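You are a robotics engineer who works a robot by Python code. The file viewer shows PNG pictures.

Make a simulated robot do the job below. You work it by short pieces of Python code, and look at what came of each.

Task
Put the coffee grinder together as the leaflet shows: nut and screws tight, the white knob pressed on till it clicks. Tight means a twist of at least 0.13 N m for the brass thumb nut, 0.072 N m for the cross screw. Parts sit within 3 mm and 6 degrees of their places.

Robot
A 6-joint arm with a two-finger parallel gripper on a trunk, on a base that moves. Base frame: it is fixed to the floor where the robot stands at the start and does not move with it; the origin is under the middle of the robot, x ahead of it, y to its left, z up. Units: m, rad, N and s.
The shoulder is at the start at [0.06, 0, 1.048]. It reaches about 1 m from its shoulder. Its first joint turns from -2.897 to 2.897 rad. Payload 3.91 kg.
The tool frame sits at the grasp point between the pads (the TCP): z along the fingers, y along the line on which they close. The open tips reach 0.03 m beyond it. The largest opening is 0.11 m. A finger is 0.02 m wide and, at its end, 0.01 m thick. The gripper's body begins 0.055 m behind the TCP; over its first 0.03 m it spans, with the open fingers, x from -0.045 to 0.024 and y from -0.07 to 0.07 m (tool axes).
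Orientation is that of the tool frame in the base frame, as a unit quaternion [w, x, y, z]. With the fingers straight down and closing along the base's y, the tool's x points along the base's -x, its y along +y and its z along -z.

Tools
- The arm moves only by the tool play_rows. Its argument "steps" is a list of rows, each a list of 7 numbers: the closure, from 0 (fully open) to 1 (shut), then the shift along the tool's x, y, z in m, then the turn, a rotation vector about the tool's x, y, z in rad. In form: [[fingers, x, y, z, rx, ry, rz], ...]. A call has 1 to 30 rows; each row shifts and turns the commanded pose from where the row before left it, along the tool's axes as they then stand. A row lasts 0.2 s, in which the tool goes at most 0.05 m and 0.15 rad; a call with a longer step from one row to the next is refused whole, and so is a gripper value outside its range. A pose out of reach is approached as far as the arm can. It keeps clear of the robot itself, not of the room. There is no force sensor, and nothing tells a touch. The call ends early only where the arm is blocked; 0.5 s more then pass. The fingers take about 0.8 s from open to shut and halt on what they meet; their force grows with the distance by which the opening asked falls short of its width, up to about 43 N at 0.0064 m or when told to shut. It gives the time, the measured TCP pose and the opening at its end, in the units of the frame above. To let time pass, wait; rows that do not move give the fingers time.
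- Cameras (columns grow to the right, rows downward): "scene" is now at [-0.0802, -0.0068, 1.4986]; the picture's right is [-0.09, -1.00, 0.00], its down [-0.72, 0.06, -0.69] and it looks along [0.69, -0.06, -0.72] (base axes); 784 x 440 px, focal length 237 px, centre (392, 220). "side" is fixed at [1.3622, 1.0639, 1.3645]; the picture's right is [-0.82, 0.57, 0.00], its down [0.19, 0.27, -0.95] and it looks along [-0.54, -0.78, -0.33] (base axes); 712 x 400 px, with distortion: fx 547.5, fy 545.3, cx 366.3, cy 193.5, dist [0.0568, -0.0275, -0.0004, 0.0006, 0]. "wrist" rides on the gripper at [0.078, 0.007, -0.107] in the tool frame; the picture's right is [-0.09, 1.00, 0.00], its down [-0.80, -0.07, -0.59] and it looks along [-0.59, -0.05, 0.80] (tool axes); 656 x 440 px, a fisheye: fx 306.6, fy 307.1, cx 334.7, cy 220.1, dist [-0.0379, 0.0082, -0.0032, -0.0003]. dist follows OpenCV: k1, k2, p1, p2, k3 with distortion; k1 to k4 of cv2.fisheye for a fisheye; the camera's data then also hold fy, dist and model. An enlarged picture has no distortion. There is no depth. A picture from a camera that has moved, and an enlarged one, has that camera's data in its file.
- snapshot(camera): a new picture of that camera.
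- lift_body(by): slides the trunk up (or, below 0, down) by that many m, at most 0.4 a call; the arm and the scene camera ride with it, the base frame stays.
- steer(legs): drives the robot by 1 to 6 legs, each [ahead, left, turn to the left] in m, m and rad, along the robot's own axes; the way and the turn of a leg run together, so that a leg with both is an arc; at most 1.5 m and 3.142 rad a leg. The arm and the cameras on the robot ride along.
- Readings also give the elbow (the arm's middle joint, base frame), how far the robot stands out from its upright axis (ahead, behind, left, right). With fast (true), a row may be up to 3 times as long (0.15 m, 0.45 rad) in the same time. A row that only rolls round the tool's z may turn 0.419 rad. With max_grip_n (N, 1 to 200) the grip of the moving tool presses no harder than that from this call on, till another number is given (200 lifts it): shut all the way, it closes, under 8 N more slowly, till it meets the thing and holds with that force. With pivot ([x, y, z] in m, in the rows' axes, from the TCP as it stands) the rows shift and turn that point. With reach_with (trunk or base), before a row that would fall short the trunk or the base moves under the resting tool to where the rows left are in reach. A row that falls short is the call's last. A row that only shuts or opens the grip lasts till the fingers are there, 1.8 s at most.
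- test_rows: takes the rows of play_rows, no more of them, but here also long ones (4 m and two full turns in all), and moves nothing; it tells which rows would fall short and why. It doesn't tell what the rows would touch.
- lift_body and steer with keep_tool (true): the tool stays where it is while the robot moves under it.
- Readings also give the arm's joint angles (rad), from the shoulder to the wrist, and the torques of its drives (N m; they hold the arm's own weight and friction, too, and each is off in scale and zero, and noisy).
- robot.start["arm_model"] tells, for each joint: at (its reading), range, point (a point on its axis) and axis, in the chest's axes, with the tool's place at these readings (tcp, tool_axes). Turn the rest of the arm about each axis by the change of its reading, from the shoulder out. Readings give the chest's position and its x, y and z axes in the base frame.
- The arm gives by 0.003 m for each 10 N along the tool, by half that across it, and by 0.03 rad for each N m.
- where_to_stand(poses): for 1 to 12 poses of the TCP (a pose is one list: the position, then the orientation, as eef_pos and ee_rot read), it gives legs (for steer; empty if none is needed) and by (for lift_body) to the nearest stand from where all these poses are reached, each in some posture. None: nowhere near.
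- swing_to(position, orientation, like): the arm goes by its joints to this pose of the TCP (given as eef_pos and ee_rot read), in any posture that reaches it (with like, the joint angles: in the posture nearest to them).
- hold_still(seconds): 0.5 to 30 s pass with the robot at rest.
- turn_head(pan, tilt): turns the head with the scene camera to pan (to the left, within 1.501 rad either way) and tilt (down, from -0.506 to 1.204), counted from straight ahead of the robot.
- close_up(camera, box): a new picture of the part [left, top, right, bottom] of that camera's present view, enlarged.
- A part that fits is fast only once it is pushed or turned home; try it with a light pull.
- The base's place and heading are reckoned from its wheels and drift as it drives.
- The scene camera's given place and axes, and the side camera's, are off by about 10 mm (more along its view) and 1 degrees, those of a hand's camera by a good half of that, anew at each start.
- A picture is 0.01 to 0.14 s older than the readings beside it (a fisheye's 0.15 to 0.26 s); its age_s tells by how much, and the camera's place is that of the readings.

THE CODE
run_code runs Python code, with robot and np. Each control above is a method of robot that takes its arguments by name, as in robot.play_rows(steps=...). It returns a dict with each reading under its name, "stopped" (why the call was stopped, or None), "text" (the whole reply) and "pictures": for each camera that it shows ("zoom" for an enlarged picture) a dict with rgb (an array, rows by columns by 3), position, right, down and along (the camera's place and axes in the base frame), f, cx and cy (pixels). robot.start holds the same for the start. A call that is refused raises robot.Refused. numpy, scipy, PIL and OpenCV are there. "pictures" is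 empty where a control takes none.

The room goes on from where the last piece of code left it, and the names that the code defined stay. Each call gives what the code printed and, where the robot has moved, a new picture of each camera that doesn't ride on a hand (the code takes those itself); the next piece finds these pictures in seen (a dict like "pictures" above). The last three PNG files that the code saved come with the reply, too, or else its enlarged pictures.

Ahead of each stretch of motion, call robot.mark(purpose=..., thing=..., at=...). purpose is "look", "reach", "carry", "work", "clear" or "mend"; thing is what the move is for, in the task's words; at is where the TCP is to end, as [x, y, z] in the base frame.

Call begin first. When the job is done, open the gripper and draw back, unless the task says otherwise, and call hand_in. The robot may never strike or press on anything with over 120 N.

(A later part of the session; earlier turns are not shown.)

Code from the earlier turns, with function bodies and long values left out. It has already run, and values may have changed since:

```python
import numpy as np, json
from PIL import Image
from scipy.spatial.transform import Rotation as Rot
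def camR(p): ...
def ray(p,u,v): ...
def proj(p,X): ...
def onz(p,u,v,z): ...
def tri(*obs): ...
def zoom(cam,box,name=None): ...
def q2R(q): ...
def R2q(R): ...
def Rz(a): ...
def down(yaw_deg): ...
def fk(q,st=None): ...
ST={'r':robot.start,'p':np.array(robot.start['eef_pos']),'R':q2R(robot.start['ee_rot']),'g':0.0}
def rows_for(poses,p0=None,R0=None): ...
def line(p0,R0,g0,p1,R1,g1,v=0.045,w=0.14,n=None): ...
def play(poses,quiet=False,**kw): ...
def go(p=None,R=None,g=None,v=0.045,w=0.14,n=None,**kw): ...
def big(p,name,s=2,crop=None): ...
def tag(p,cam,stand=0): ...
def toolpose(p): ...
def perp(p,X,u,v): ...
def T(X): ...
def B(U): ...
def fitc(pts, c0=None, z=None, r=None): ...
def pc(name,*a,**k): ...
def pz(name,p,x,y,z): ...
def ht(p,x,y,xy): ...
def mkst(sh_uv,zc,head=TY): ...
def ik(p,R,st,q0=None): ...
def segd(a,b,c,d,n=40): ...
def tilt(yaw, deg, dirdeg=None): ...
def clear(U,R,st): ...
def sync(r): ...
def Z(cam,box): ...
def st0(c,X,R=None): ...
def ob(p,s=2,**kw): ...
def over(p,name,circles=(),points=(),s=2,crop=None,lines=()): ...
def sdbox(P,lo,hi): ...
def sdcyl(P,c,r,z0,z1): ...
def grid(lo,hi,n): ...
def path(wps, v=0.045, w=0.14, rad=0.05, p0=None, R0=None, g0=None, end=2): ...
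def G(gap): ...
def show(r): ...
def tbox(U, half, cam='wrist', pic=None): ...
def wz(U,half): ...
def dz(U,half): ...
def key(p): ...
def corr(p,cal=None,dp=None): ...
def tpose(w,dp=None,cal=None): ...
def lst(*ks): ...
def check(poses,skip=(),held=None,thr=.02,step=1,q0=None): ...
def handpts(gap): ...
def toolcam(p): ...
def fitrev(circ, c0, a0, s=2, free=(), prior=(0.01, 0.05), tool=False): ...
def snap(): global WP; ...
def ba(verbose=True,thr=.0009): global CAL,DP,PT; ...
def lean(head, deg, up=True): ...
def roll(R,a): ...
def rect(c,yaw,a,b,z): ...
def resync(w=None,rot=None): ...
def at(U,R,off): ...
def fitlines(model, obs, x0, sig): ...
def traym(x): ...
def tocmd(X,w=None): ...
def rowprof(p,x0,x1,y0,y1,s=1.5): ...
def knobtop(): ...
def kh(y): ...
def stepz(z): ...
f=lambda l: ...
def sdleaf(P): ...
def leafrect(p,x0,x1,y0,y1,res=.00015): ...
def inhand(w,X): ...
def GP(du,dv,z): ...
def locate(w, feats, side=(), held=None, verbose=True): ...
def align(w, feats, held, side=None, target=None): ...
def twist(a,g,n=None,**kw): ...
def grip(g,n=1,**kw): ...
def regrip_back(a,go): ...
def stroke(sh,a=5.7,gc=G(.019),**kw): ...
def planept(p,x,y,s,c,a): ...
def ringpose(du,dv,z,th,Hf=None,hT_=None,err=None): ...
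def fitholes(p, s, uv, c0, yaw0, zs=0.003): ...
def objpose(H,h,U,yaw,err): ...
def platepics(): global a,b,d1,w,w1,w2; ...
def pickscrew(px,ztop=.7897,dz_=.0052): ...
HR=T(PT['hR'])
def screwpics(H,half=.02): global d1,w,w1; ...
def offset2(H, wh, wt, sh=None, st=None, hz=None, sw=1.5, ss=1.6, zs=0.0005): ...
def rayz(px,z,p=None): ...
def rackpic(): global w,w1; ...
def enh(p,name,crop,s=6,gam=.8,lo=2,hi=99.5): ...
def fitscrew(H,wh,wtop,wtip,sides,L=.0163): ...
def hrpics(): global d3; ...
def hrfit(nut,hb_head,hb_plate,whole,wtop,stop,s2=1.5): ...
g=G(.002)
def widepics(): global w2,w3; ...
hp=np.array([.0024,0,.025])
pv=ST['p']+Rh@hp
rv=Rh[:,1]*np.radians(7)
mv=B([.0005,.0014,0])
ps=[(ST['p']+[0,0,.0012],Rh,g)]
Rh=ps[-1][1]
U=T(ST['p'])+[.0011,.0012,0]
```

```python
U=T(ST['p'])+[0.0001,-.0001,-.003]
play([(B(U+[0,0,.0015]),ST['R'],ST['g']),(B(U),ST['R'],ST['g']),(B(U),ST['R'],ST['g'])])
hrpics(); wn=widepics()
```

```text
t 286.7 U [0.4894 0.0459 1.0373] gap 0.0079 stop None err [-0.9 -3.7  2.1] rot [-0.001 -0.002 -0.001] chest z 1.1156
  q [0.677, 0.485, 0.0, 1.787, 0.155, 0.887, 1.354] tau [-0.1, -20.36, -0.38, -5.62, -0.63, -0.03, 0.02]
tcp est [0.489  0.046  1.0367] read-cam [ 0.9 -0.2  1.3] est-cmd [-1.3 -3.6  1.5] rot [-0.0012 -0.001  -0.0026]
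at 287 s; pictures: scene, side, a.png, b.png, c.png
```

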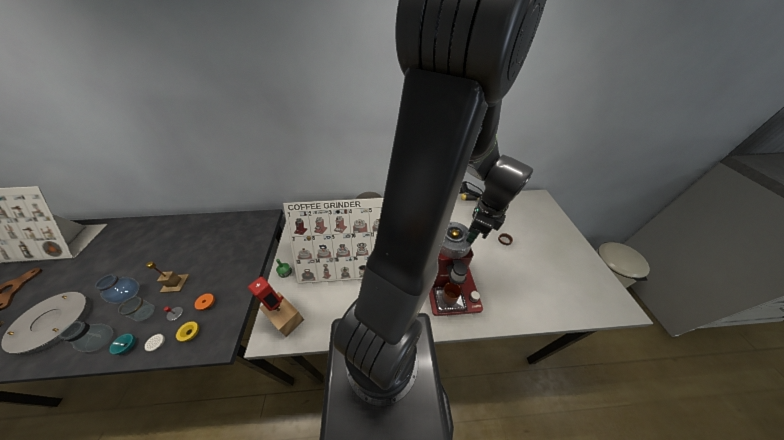

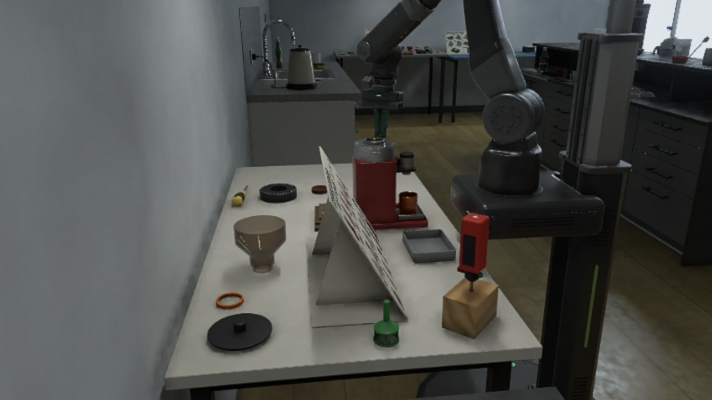

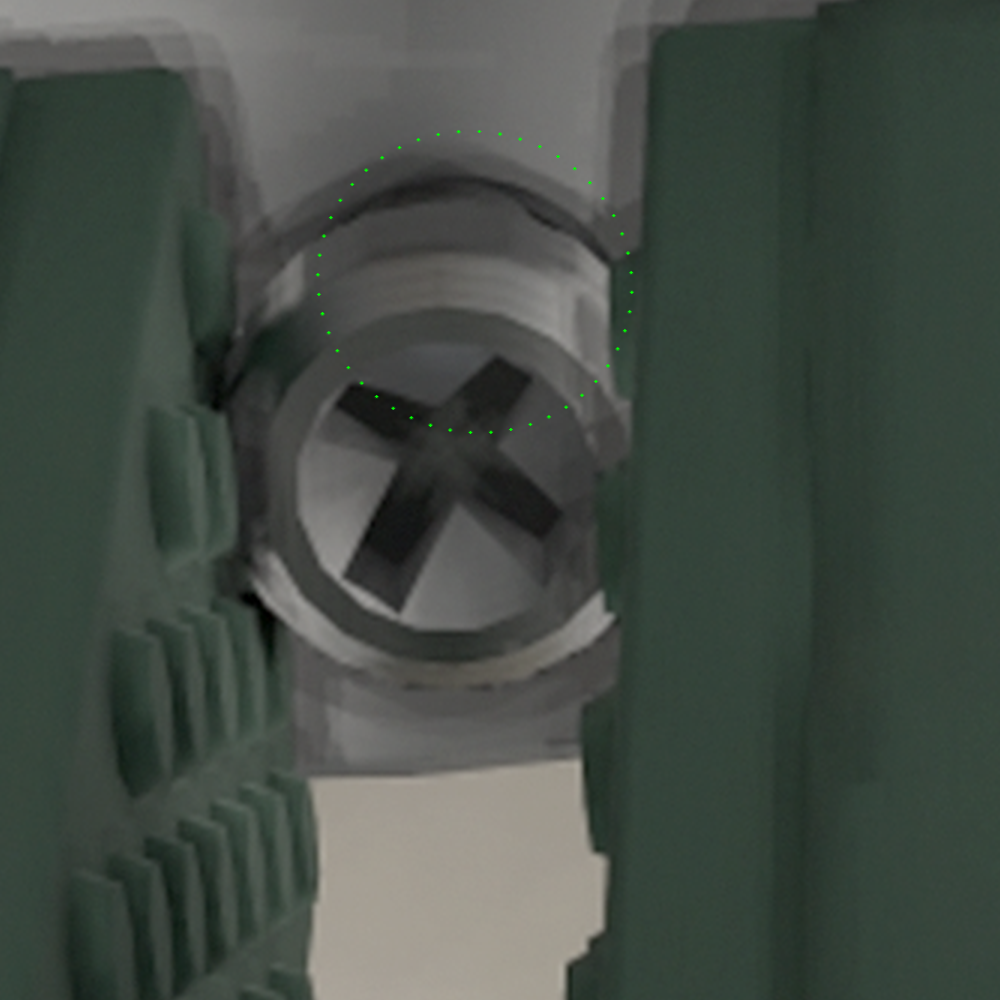

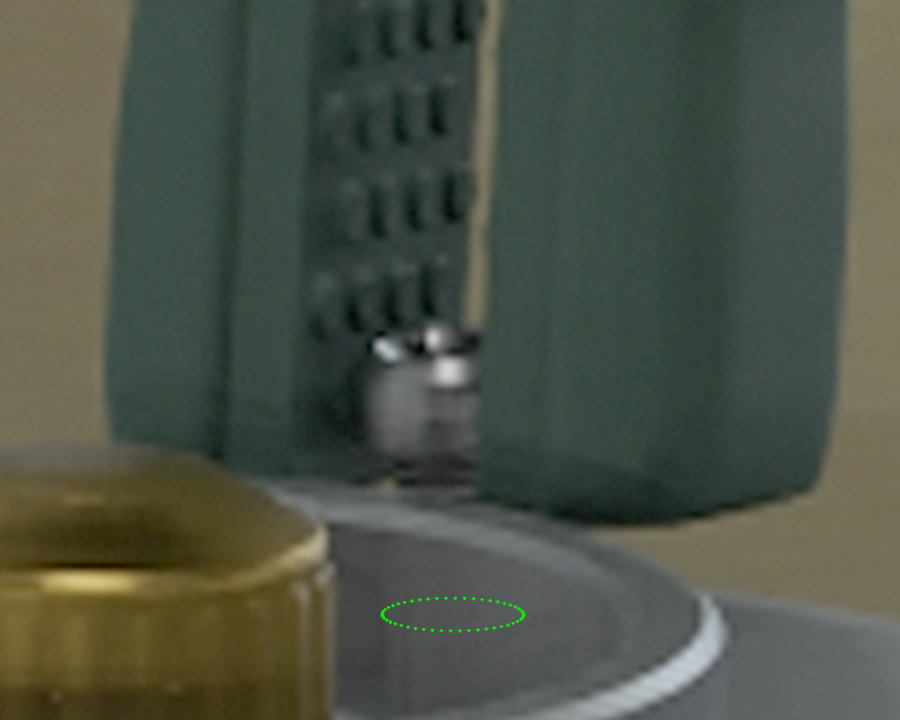

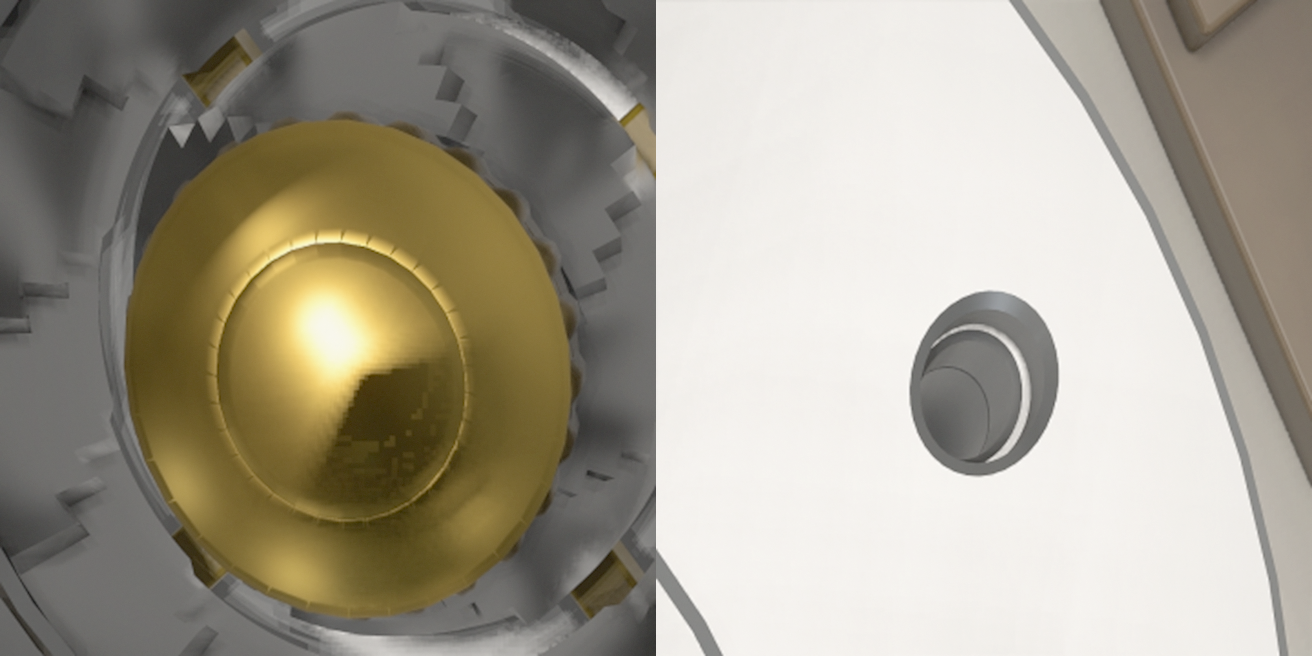

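```python
U=T(ST['p'])+[0.0001,-.0001,-.0025]
play([(B(U+[0,0,.0012]),ST['R'],ST['g']),(B(U),ST['R'],ST['g']),(B(U),ST['R'],ST['g'])])
hrpics(); wn=widepics()
```

```text
t 287.4 U [0.4895 0.0459 1.0371] gap 0.0079 stop None err [-0.9 -3.5  4.4] rot [-0.001 -0.002 -0.001] chest z 1.1157
  q [0.675, 0.487, 0.0, 1.785, 0.155, 0.887, 1.354] tau [-0.15, -15.91, -0.23, -4.5, -0.18, -0.14, 0.0]
tcp est [0.4891 0.046  1.0365] read-cam [ 0.8 -0.1  1.3] est-cmd [-1.3 -3.5  3.8] rot [-0.0009 -0.0012 -0.0023]
at 287 s; pictures: scene, side, a.png, b.png, c.png
```

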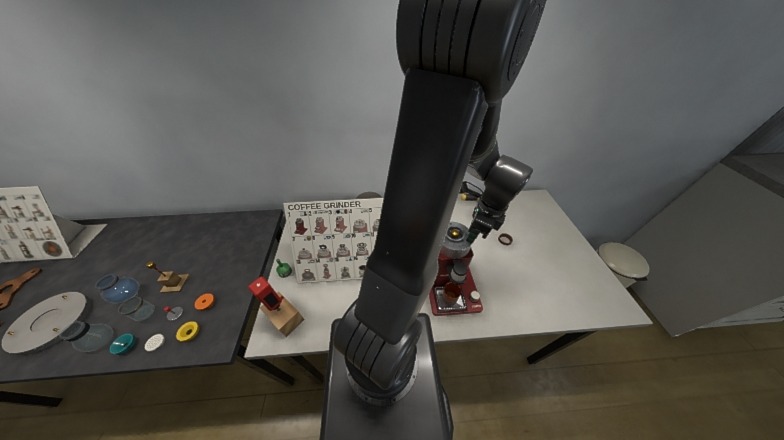

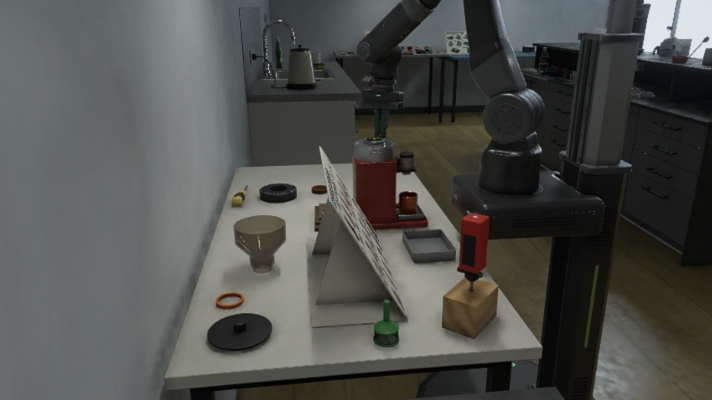

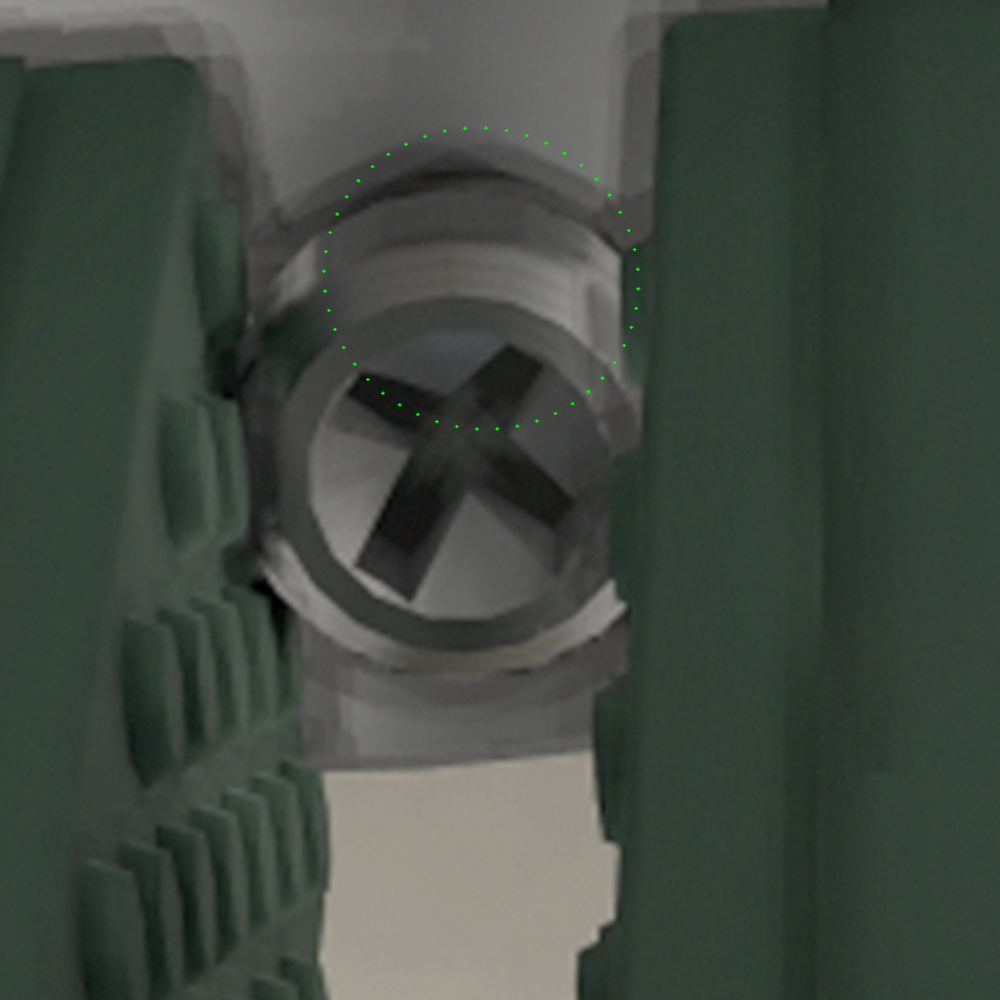

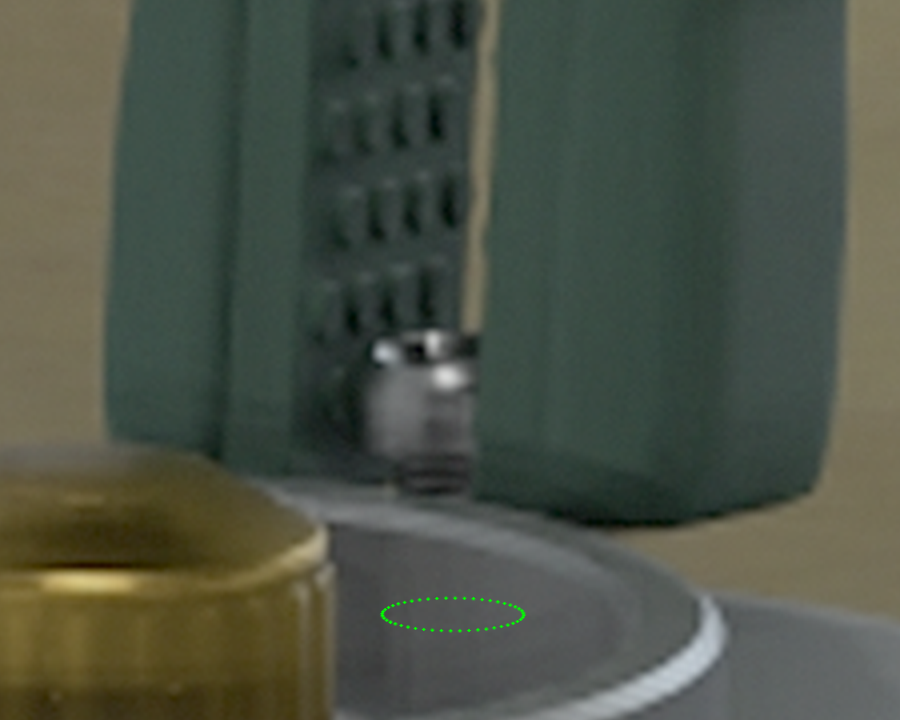

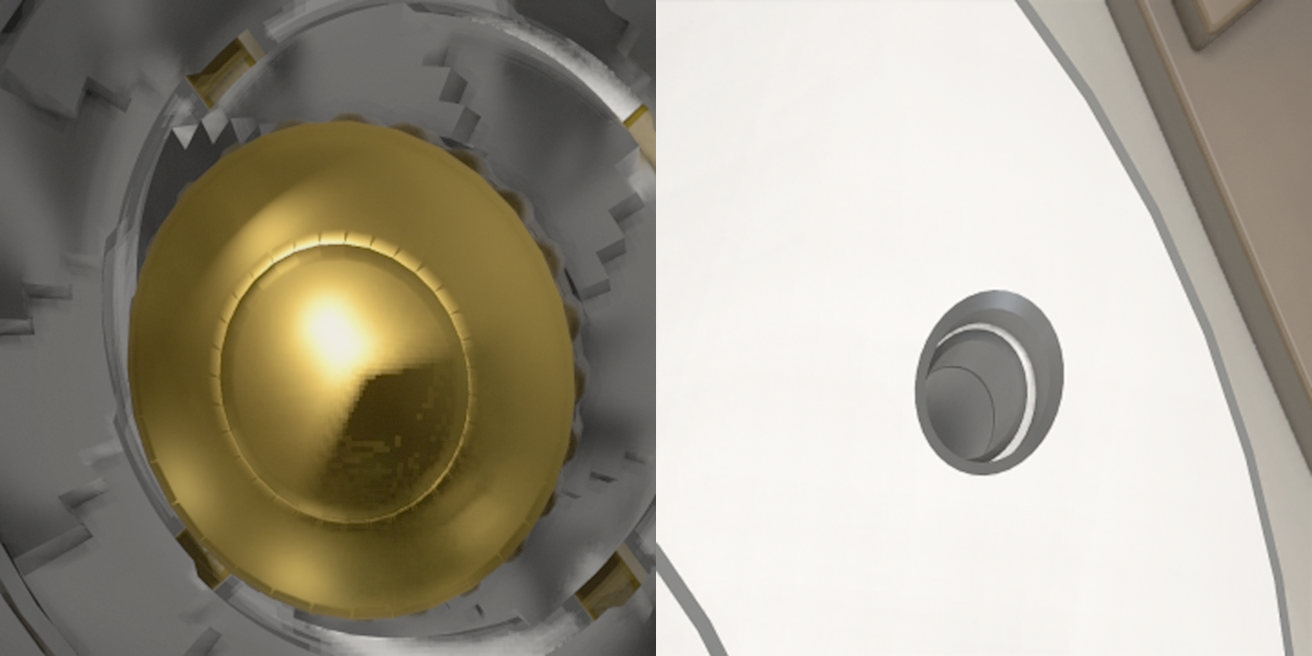

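```python
p0=ST['p'].copy(); R0=ST['R'].copy()
xh=R0[:,0]*[1,1,0]; xh/=np.linalg.norm(xh); print(T(xh))
tip=p0+R0@[.0024,0,.025]+np.array([0,0,-.0176])-xh*.0014
axr=np.cross([0,0,1],-xh)  # top goes toward -x
ps=[]
for k,f in enumerate([.2,.45,.7,.9,1,1]):
    Q=Rot.from_rotvec(axr*np.radians(4)*f).as_matrix()
    ps.append((tip+Q@(p0-tip)-xh*.0006*f+[0,0,.0012*min(1,2.5*f)],Q@R0,ST['g']))
print(T(ps[-1][0]-p0)*1000)
play(ps)
hrpics(); wn=widepics()
```

```text
[0.5299 0.848  0.    ]
[-1.8698 -2.9923  0.8164]
t 288.7 U [0.4866 0.042  1.0349] gap 0.0079 stop None err [-1.9 -4.4  1.4] rot [ 0.002 -0.002 -0.002] chest z 1.1155
  q [0.726, 0.499, 0.0, 1.759, 0.241, 0.929, 1.255] tau [0.42, -18.65, -0.23, -5.59, -1.04, -0.18, 0.02]
tcp est [0.4866 0.0429 1.0349] read-cam [-0.1 -1.7  0.1] est-cmd [-1.9 -3.6  1.4] rot [-0.     -0.0032 -0.0035]
at 289 s; pictures: scene, side, a.png, b.png, c.png
```

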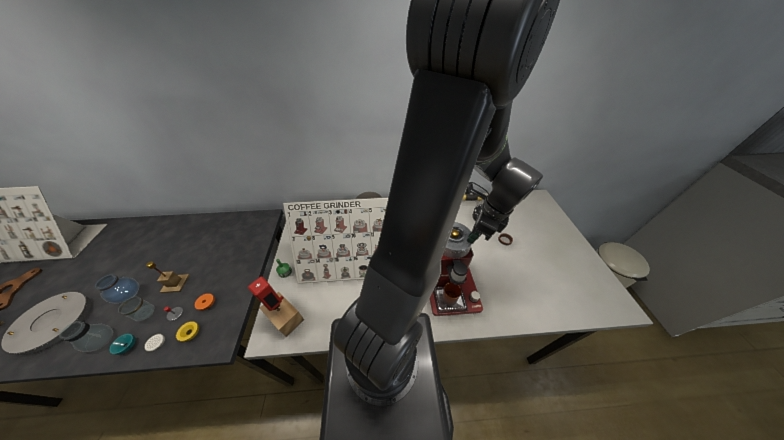

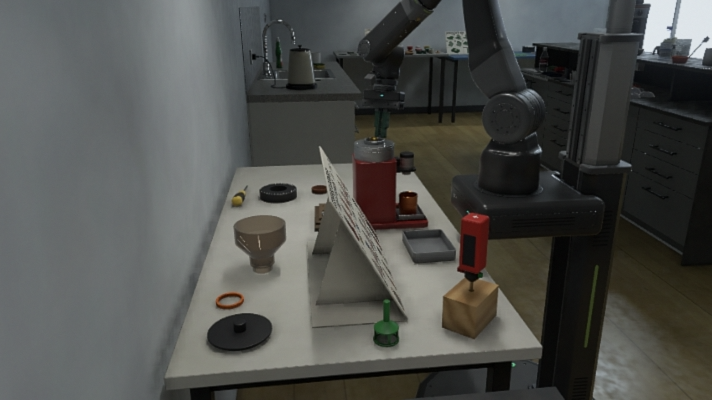

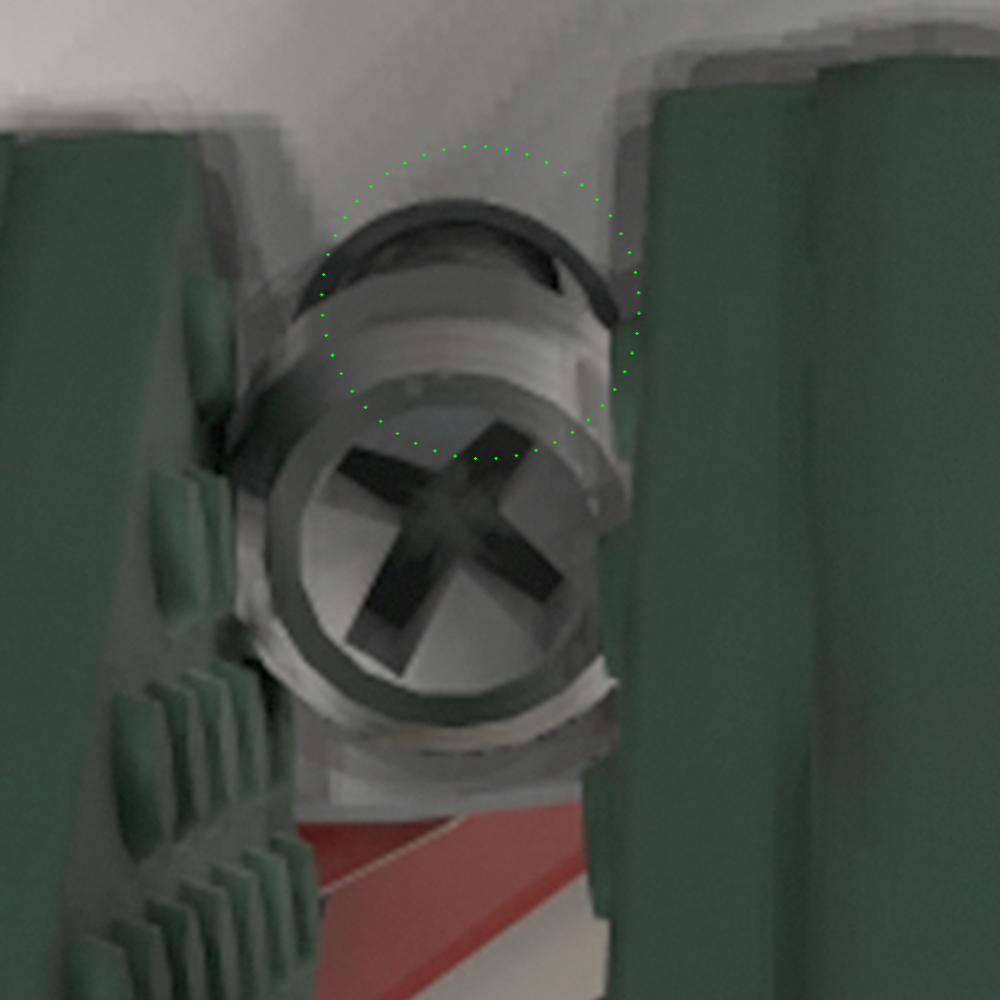

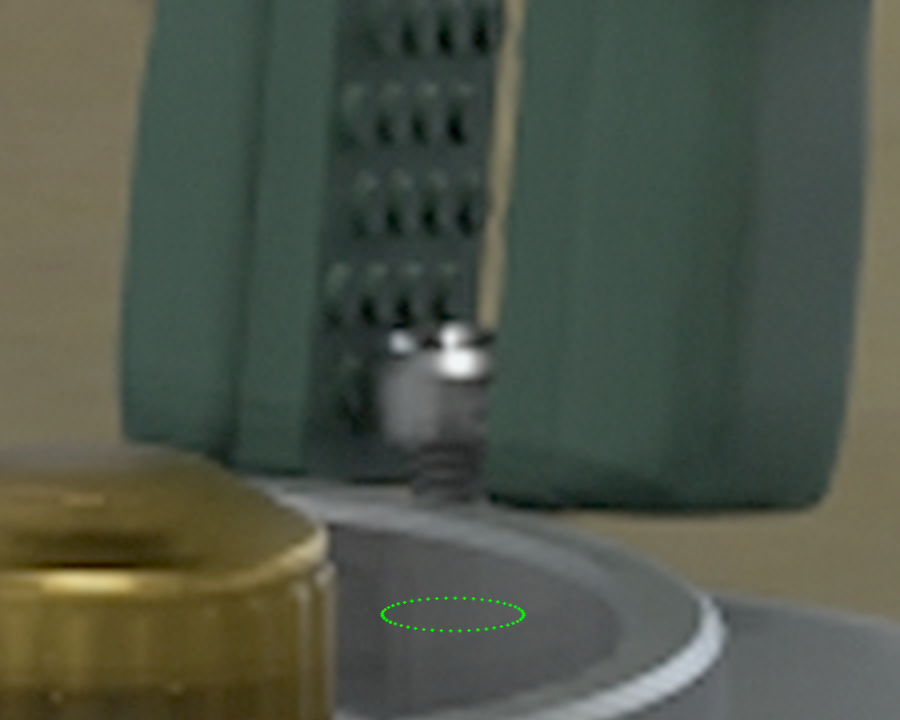

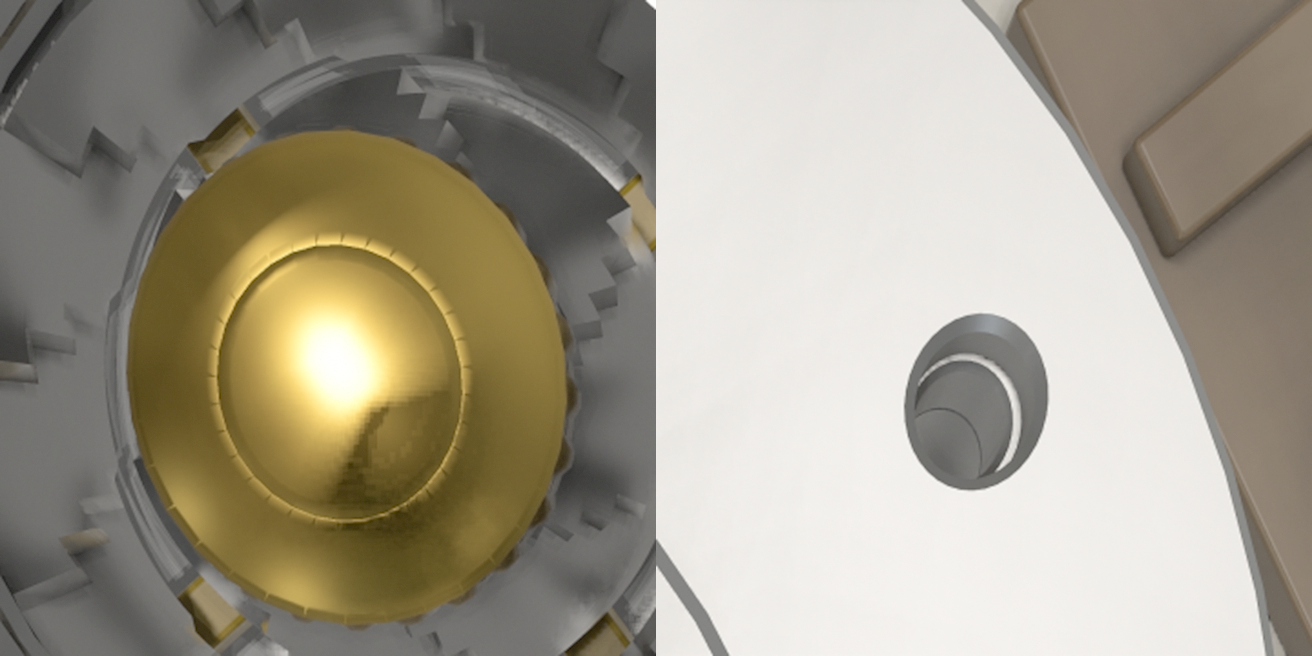

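```python
wq=wz(HR*[1,1,0]+[0,0,1.001],.005)
a=wq['rgb'].astype(float); a=np.clip((a-5)/90,0,1)**.7*255
Image.fromarray(a.astype(np.uint8)).resize((1100,int(1100*a.shape[0]/a.shape[1])),Image.LANCZOS).save('a.png')
print(a.shape,wq['f'])
```

```text
(656, 656, 3) 2447.2
at 289 s; pictures: a.png
```

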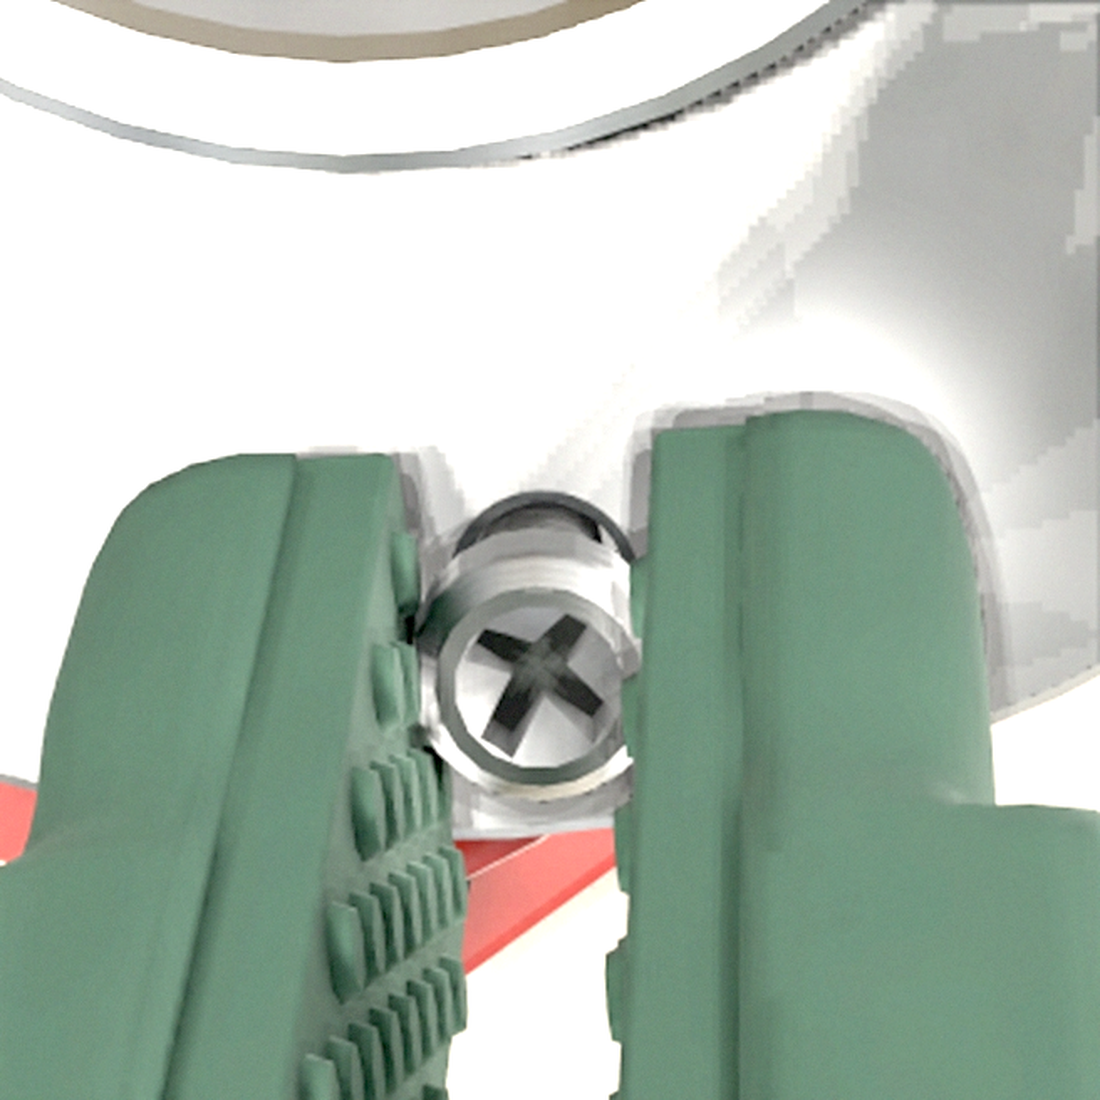

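```python
a=wq['rgb'].astype(float)[280:400,255:395]; a=np.clip((a-8)/80,0,1)**.65*255
Image.fromarray(a.astype(np.uint8)).resize((1260,1080),Image.BICUBIC).save('a.png')
print(WP['position'], T(WP['position']))
```

```text
[ 0.5033 -0.1636  1.1545] [0.522  0.0873 1.1545]
at 289 s; pictures: a.png
```

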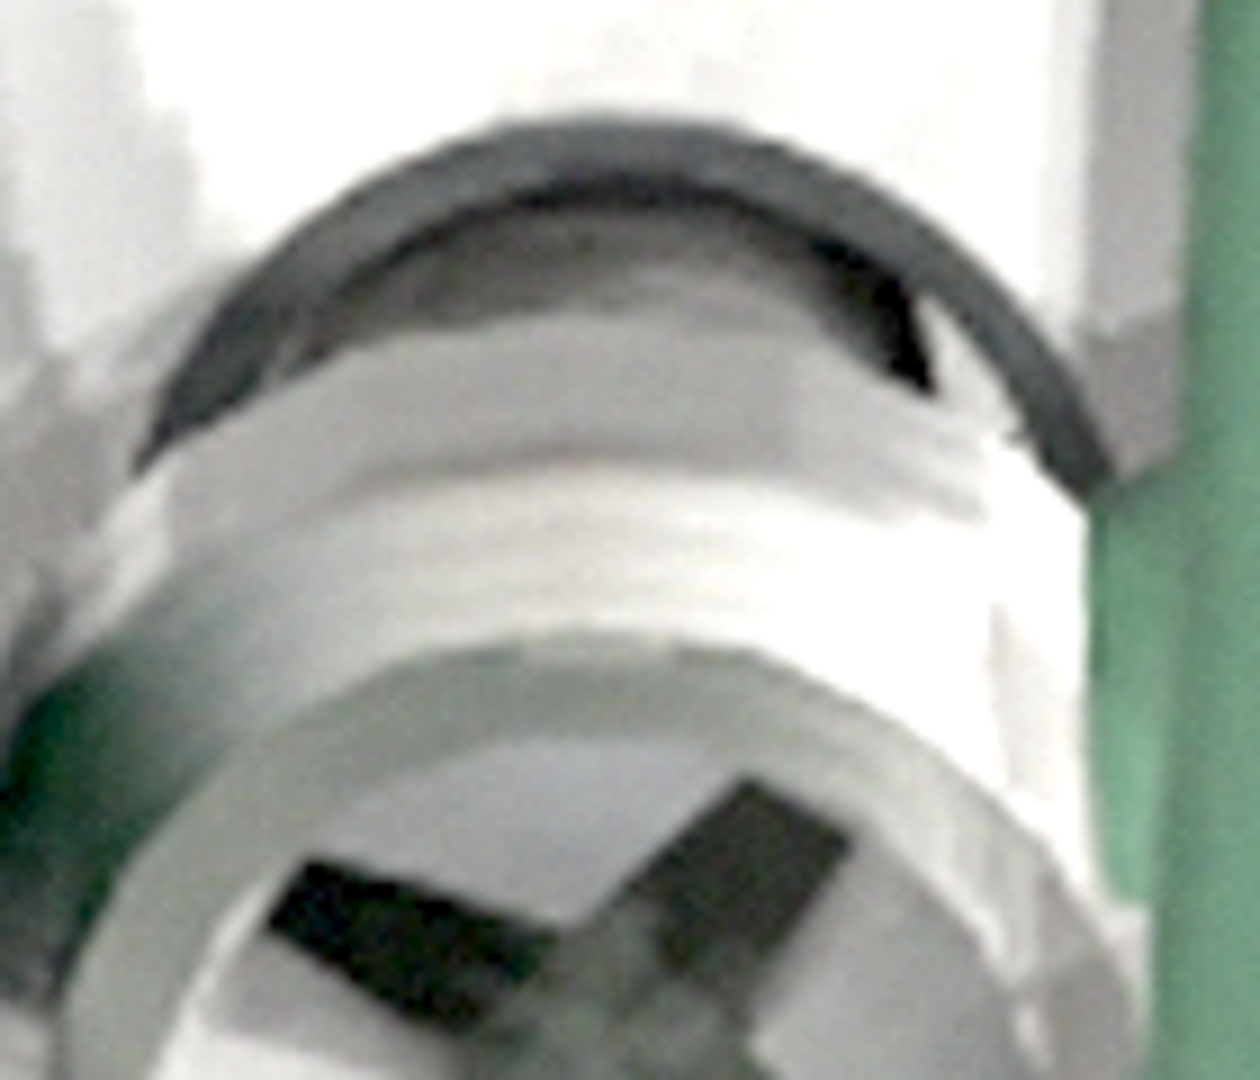

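```python
p0=ST['p'].copy(); R0=ST['R'].copy(); yh=R0[:,1]
ps=[(p0+(xh*.0010+yh*.0004)*f+[0,0,-.0012*min(1,1.5*f)],R0,ST['g']) for f in [.25,.5,.75,1,1]]
play(ps)
def holepic():
    global wq
    wq=wz(HR*[1,1,0]+[0,0,1.001],.005)
    a=wq['rgb'].astype(float)[255:415,245:405]; a=np.clip((a-8)/90,0,1)**.65*255
    Image.fromarray(a.astype(np.uint8)).resize((1120,1120),Image.BICUBIC).save('a.png')
hrpics(); wn=widepics(); holepic()
```

```text
t 289.8 U [0.4867 0.042  1.0349] gap 0.0079 stop None err [-2.7 -5.1  2.6] rot [ 0.001 -0.001 -0.001] chest z 1.1156
  q [0.724, 0.501, 0.0, 1.759, 0.239, 0.927, 1.258] tau [-0.34, -17.49, -0.38, -5.0, -0.47, -0.19, 0.01]
tcp est [0.4867 0.0428 1.0349] read-cam [ 0.1 -1.6  0.1] est-cmd [-2.7 -4.3  2.6] rot [-0.0016 -0.002  -0.0036]
at 290 s; pictures: scene, side, b.png, c.png, a.png
```

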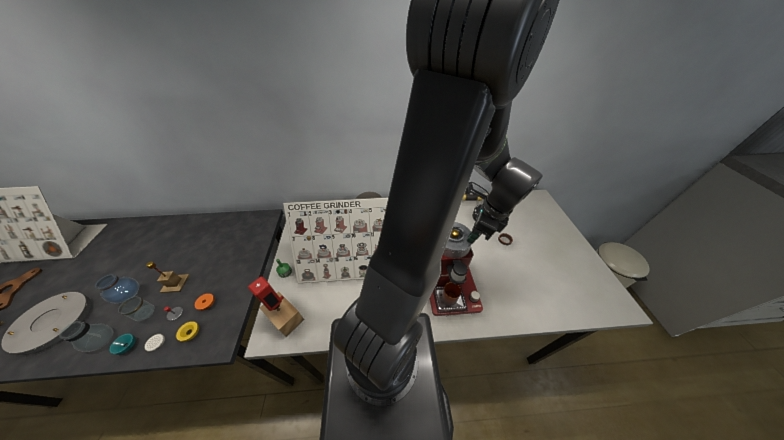

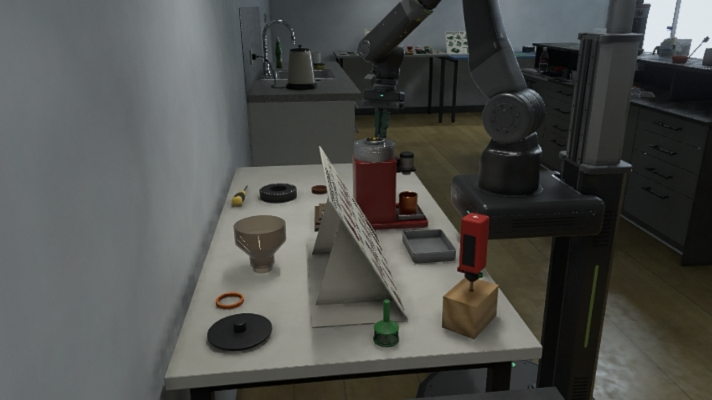

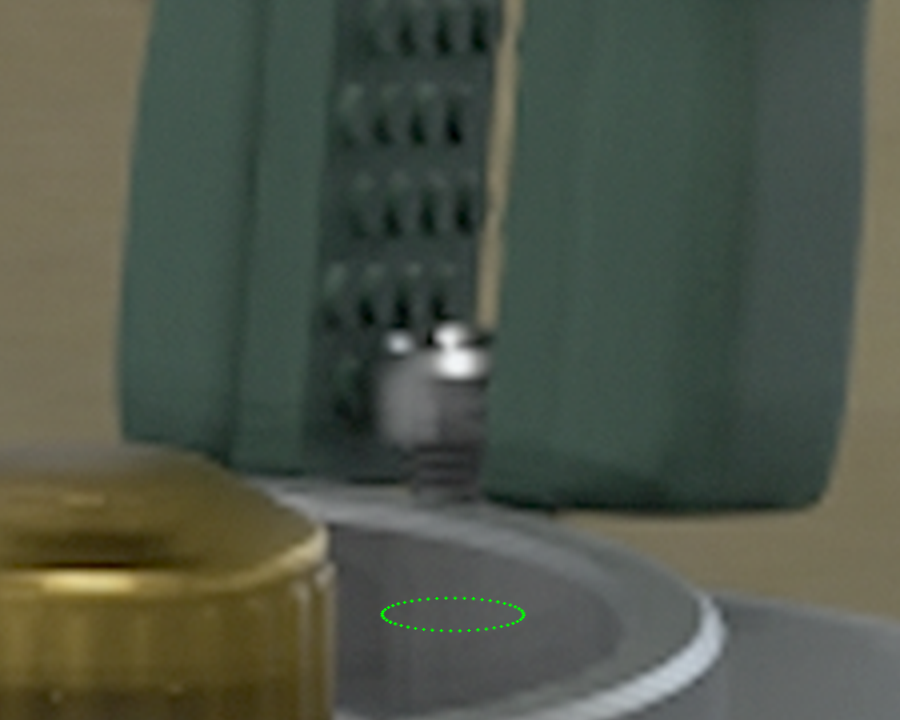

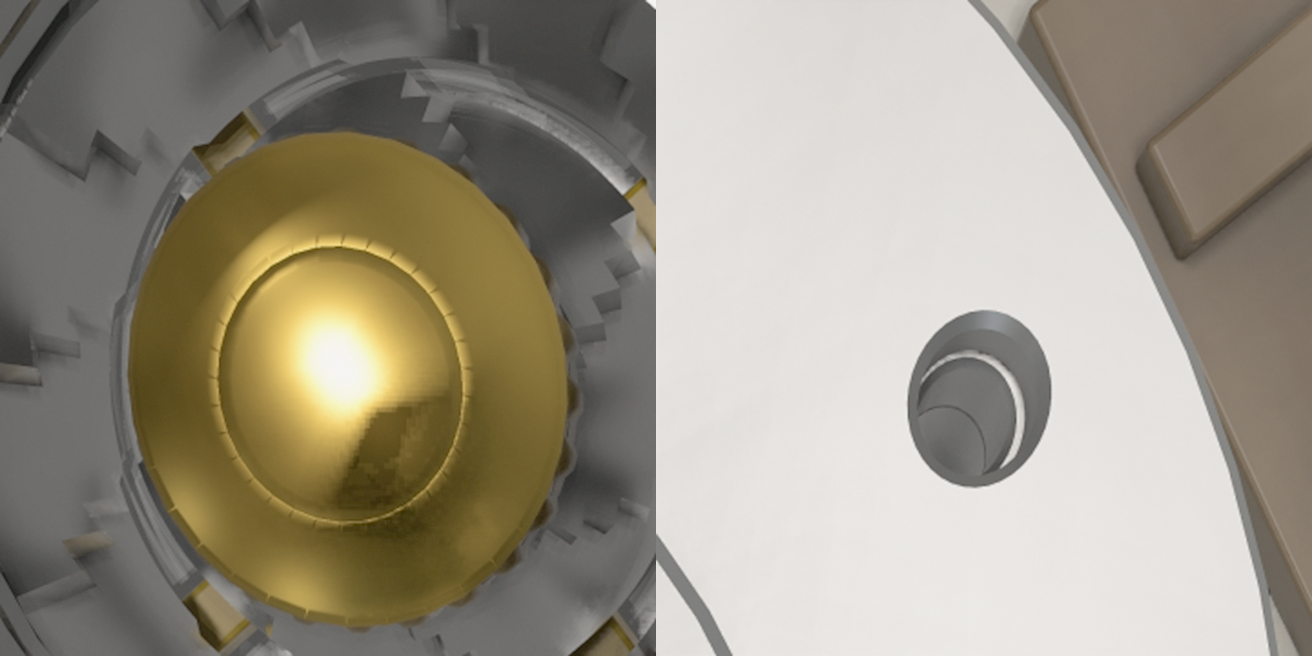

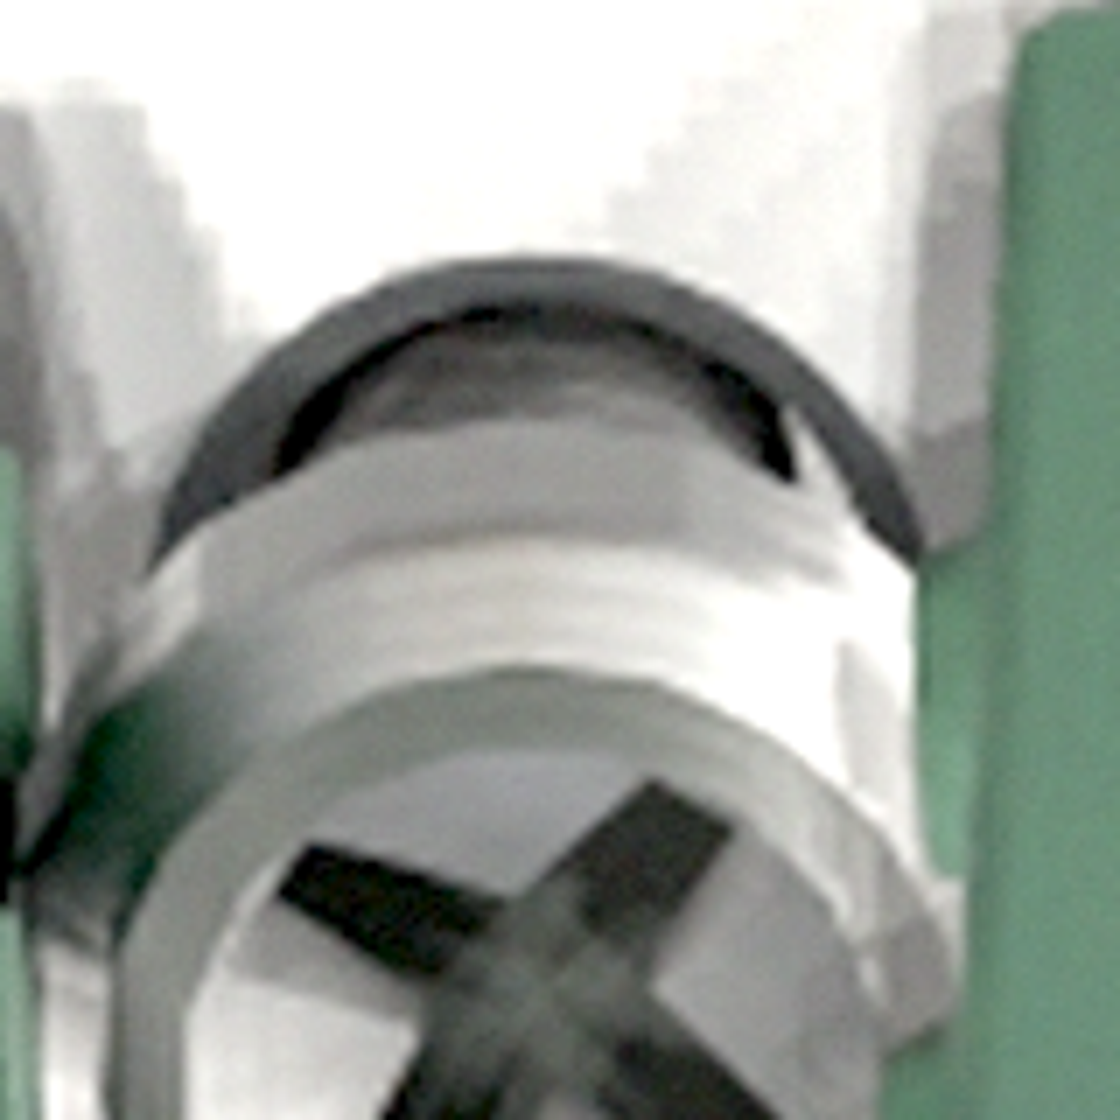

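```python
p0=ST['p'].copy(); R0=ST['R'].copy()
ps=[(p0+(xh*.0008-yh*.0002)*f+[0,0,.0008*min(1,1.5*f)],R0,ST['g']) for f in [.33,.67,1,1,1]]
play(ps)
hrpics(); holepic()
```

```text
t 290.9 U [0.4869 0.0422 1.0349] gap 0.0079 stop None err [-2.7 -5.7  1.8] rot [-0.002  0.002 -0.002] chest z 1.1151
  q [0.721, 0.499, 0.0, 1.761, 0.236, 0.923, 1.262] tau [-1.44, -17.78, -0.24, -4.19, -0.03, 0.0, 0.07]
tcp est [0.4876 0.0429 1.0347] read-cam [-1.4 -1.4  0.4] est-cmd [-2.  -5.   1.6] rot [-0.0037 -0.0008 -0.0026]
at 291 s; pictures: scene, side, b.png, a.png
```

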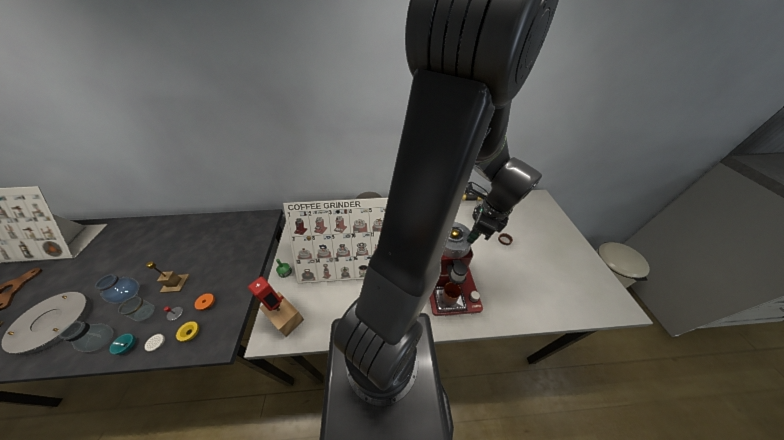

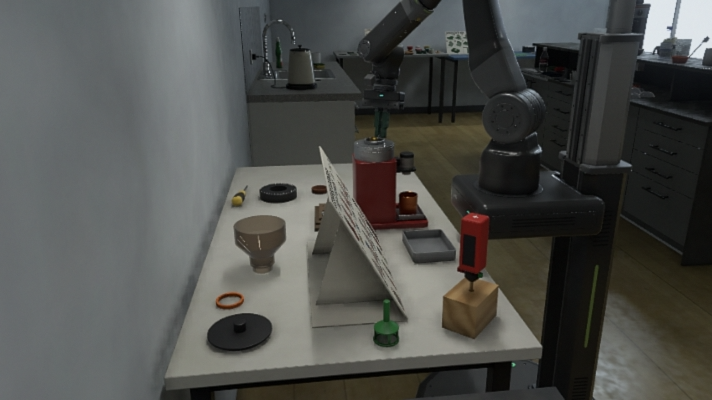

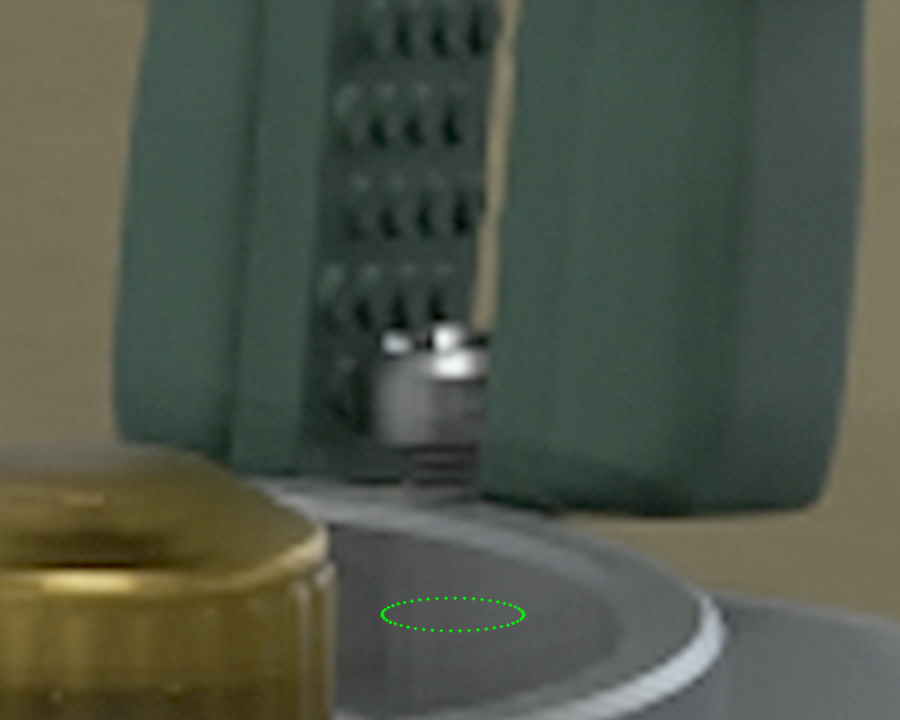

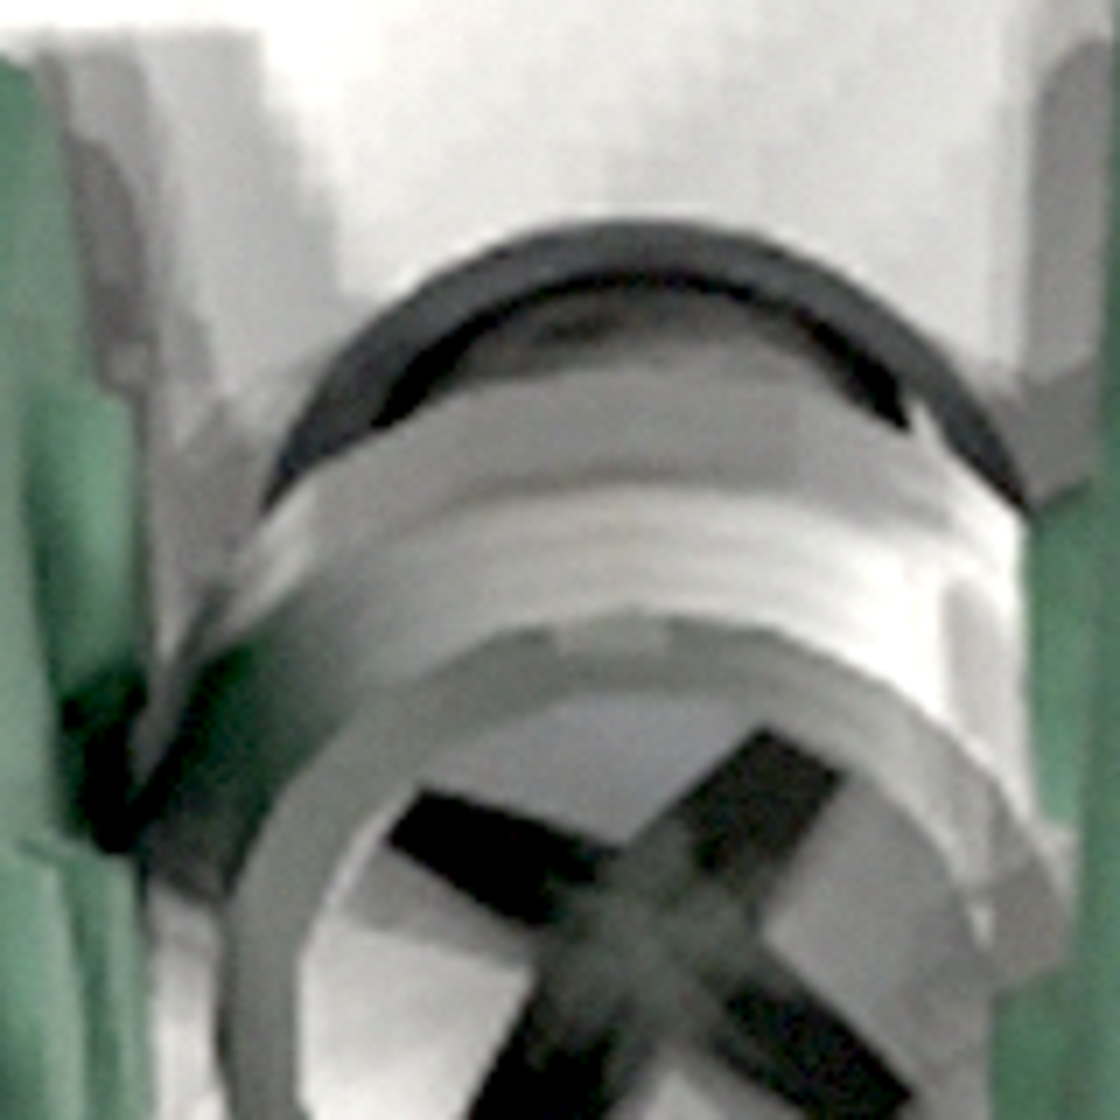

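```python
p0=ST['p'].copy(); R0=ST['R'].copy()
ps=[(p0+(xh*.0004)*f+[0,0,.0008*f],R0,ST['g']) for f in [.33,.67,1,1,1]]
play(ps)
hrpics(); holepic()
```

```text
t 292.0 U [0.4891 0.0436 1.0355] gap 0.0079 stop None err [-0.7 -4.6  1.6] rot [-0.002  0.002 -0.002] chest z 1.1151
  q [0.719, 0.497, 0.0, 1.761, 0.234, 0.923, 1.265] tau [-1.2, -18.67, -0.3, -5.14, 0.13, 0.03, 0.02]
tcp est [0.4889 0.044  1.0354] read-cam [ 0.5 -0.9  0.1] est-cmd [-1.  -4.2  1.6] rot [-0.0032 -0.0002 -0.0023]
at 292 s; pictures: scene, side, b.png, a.png
```

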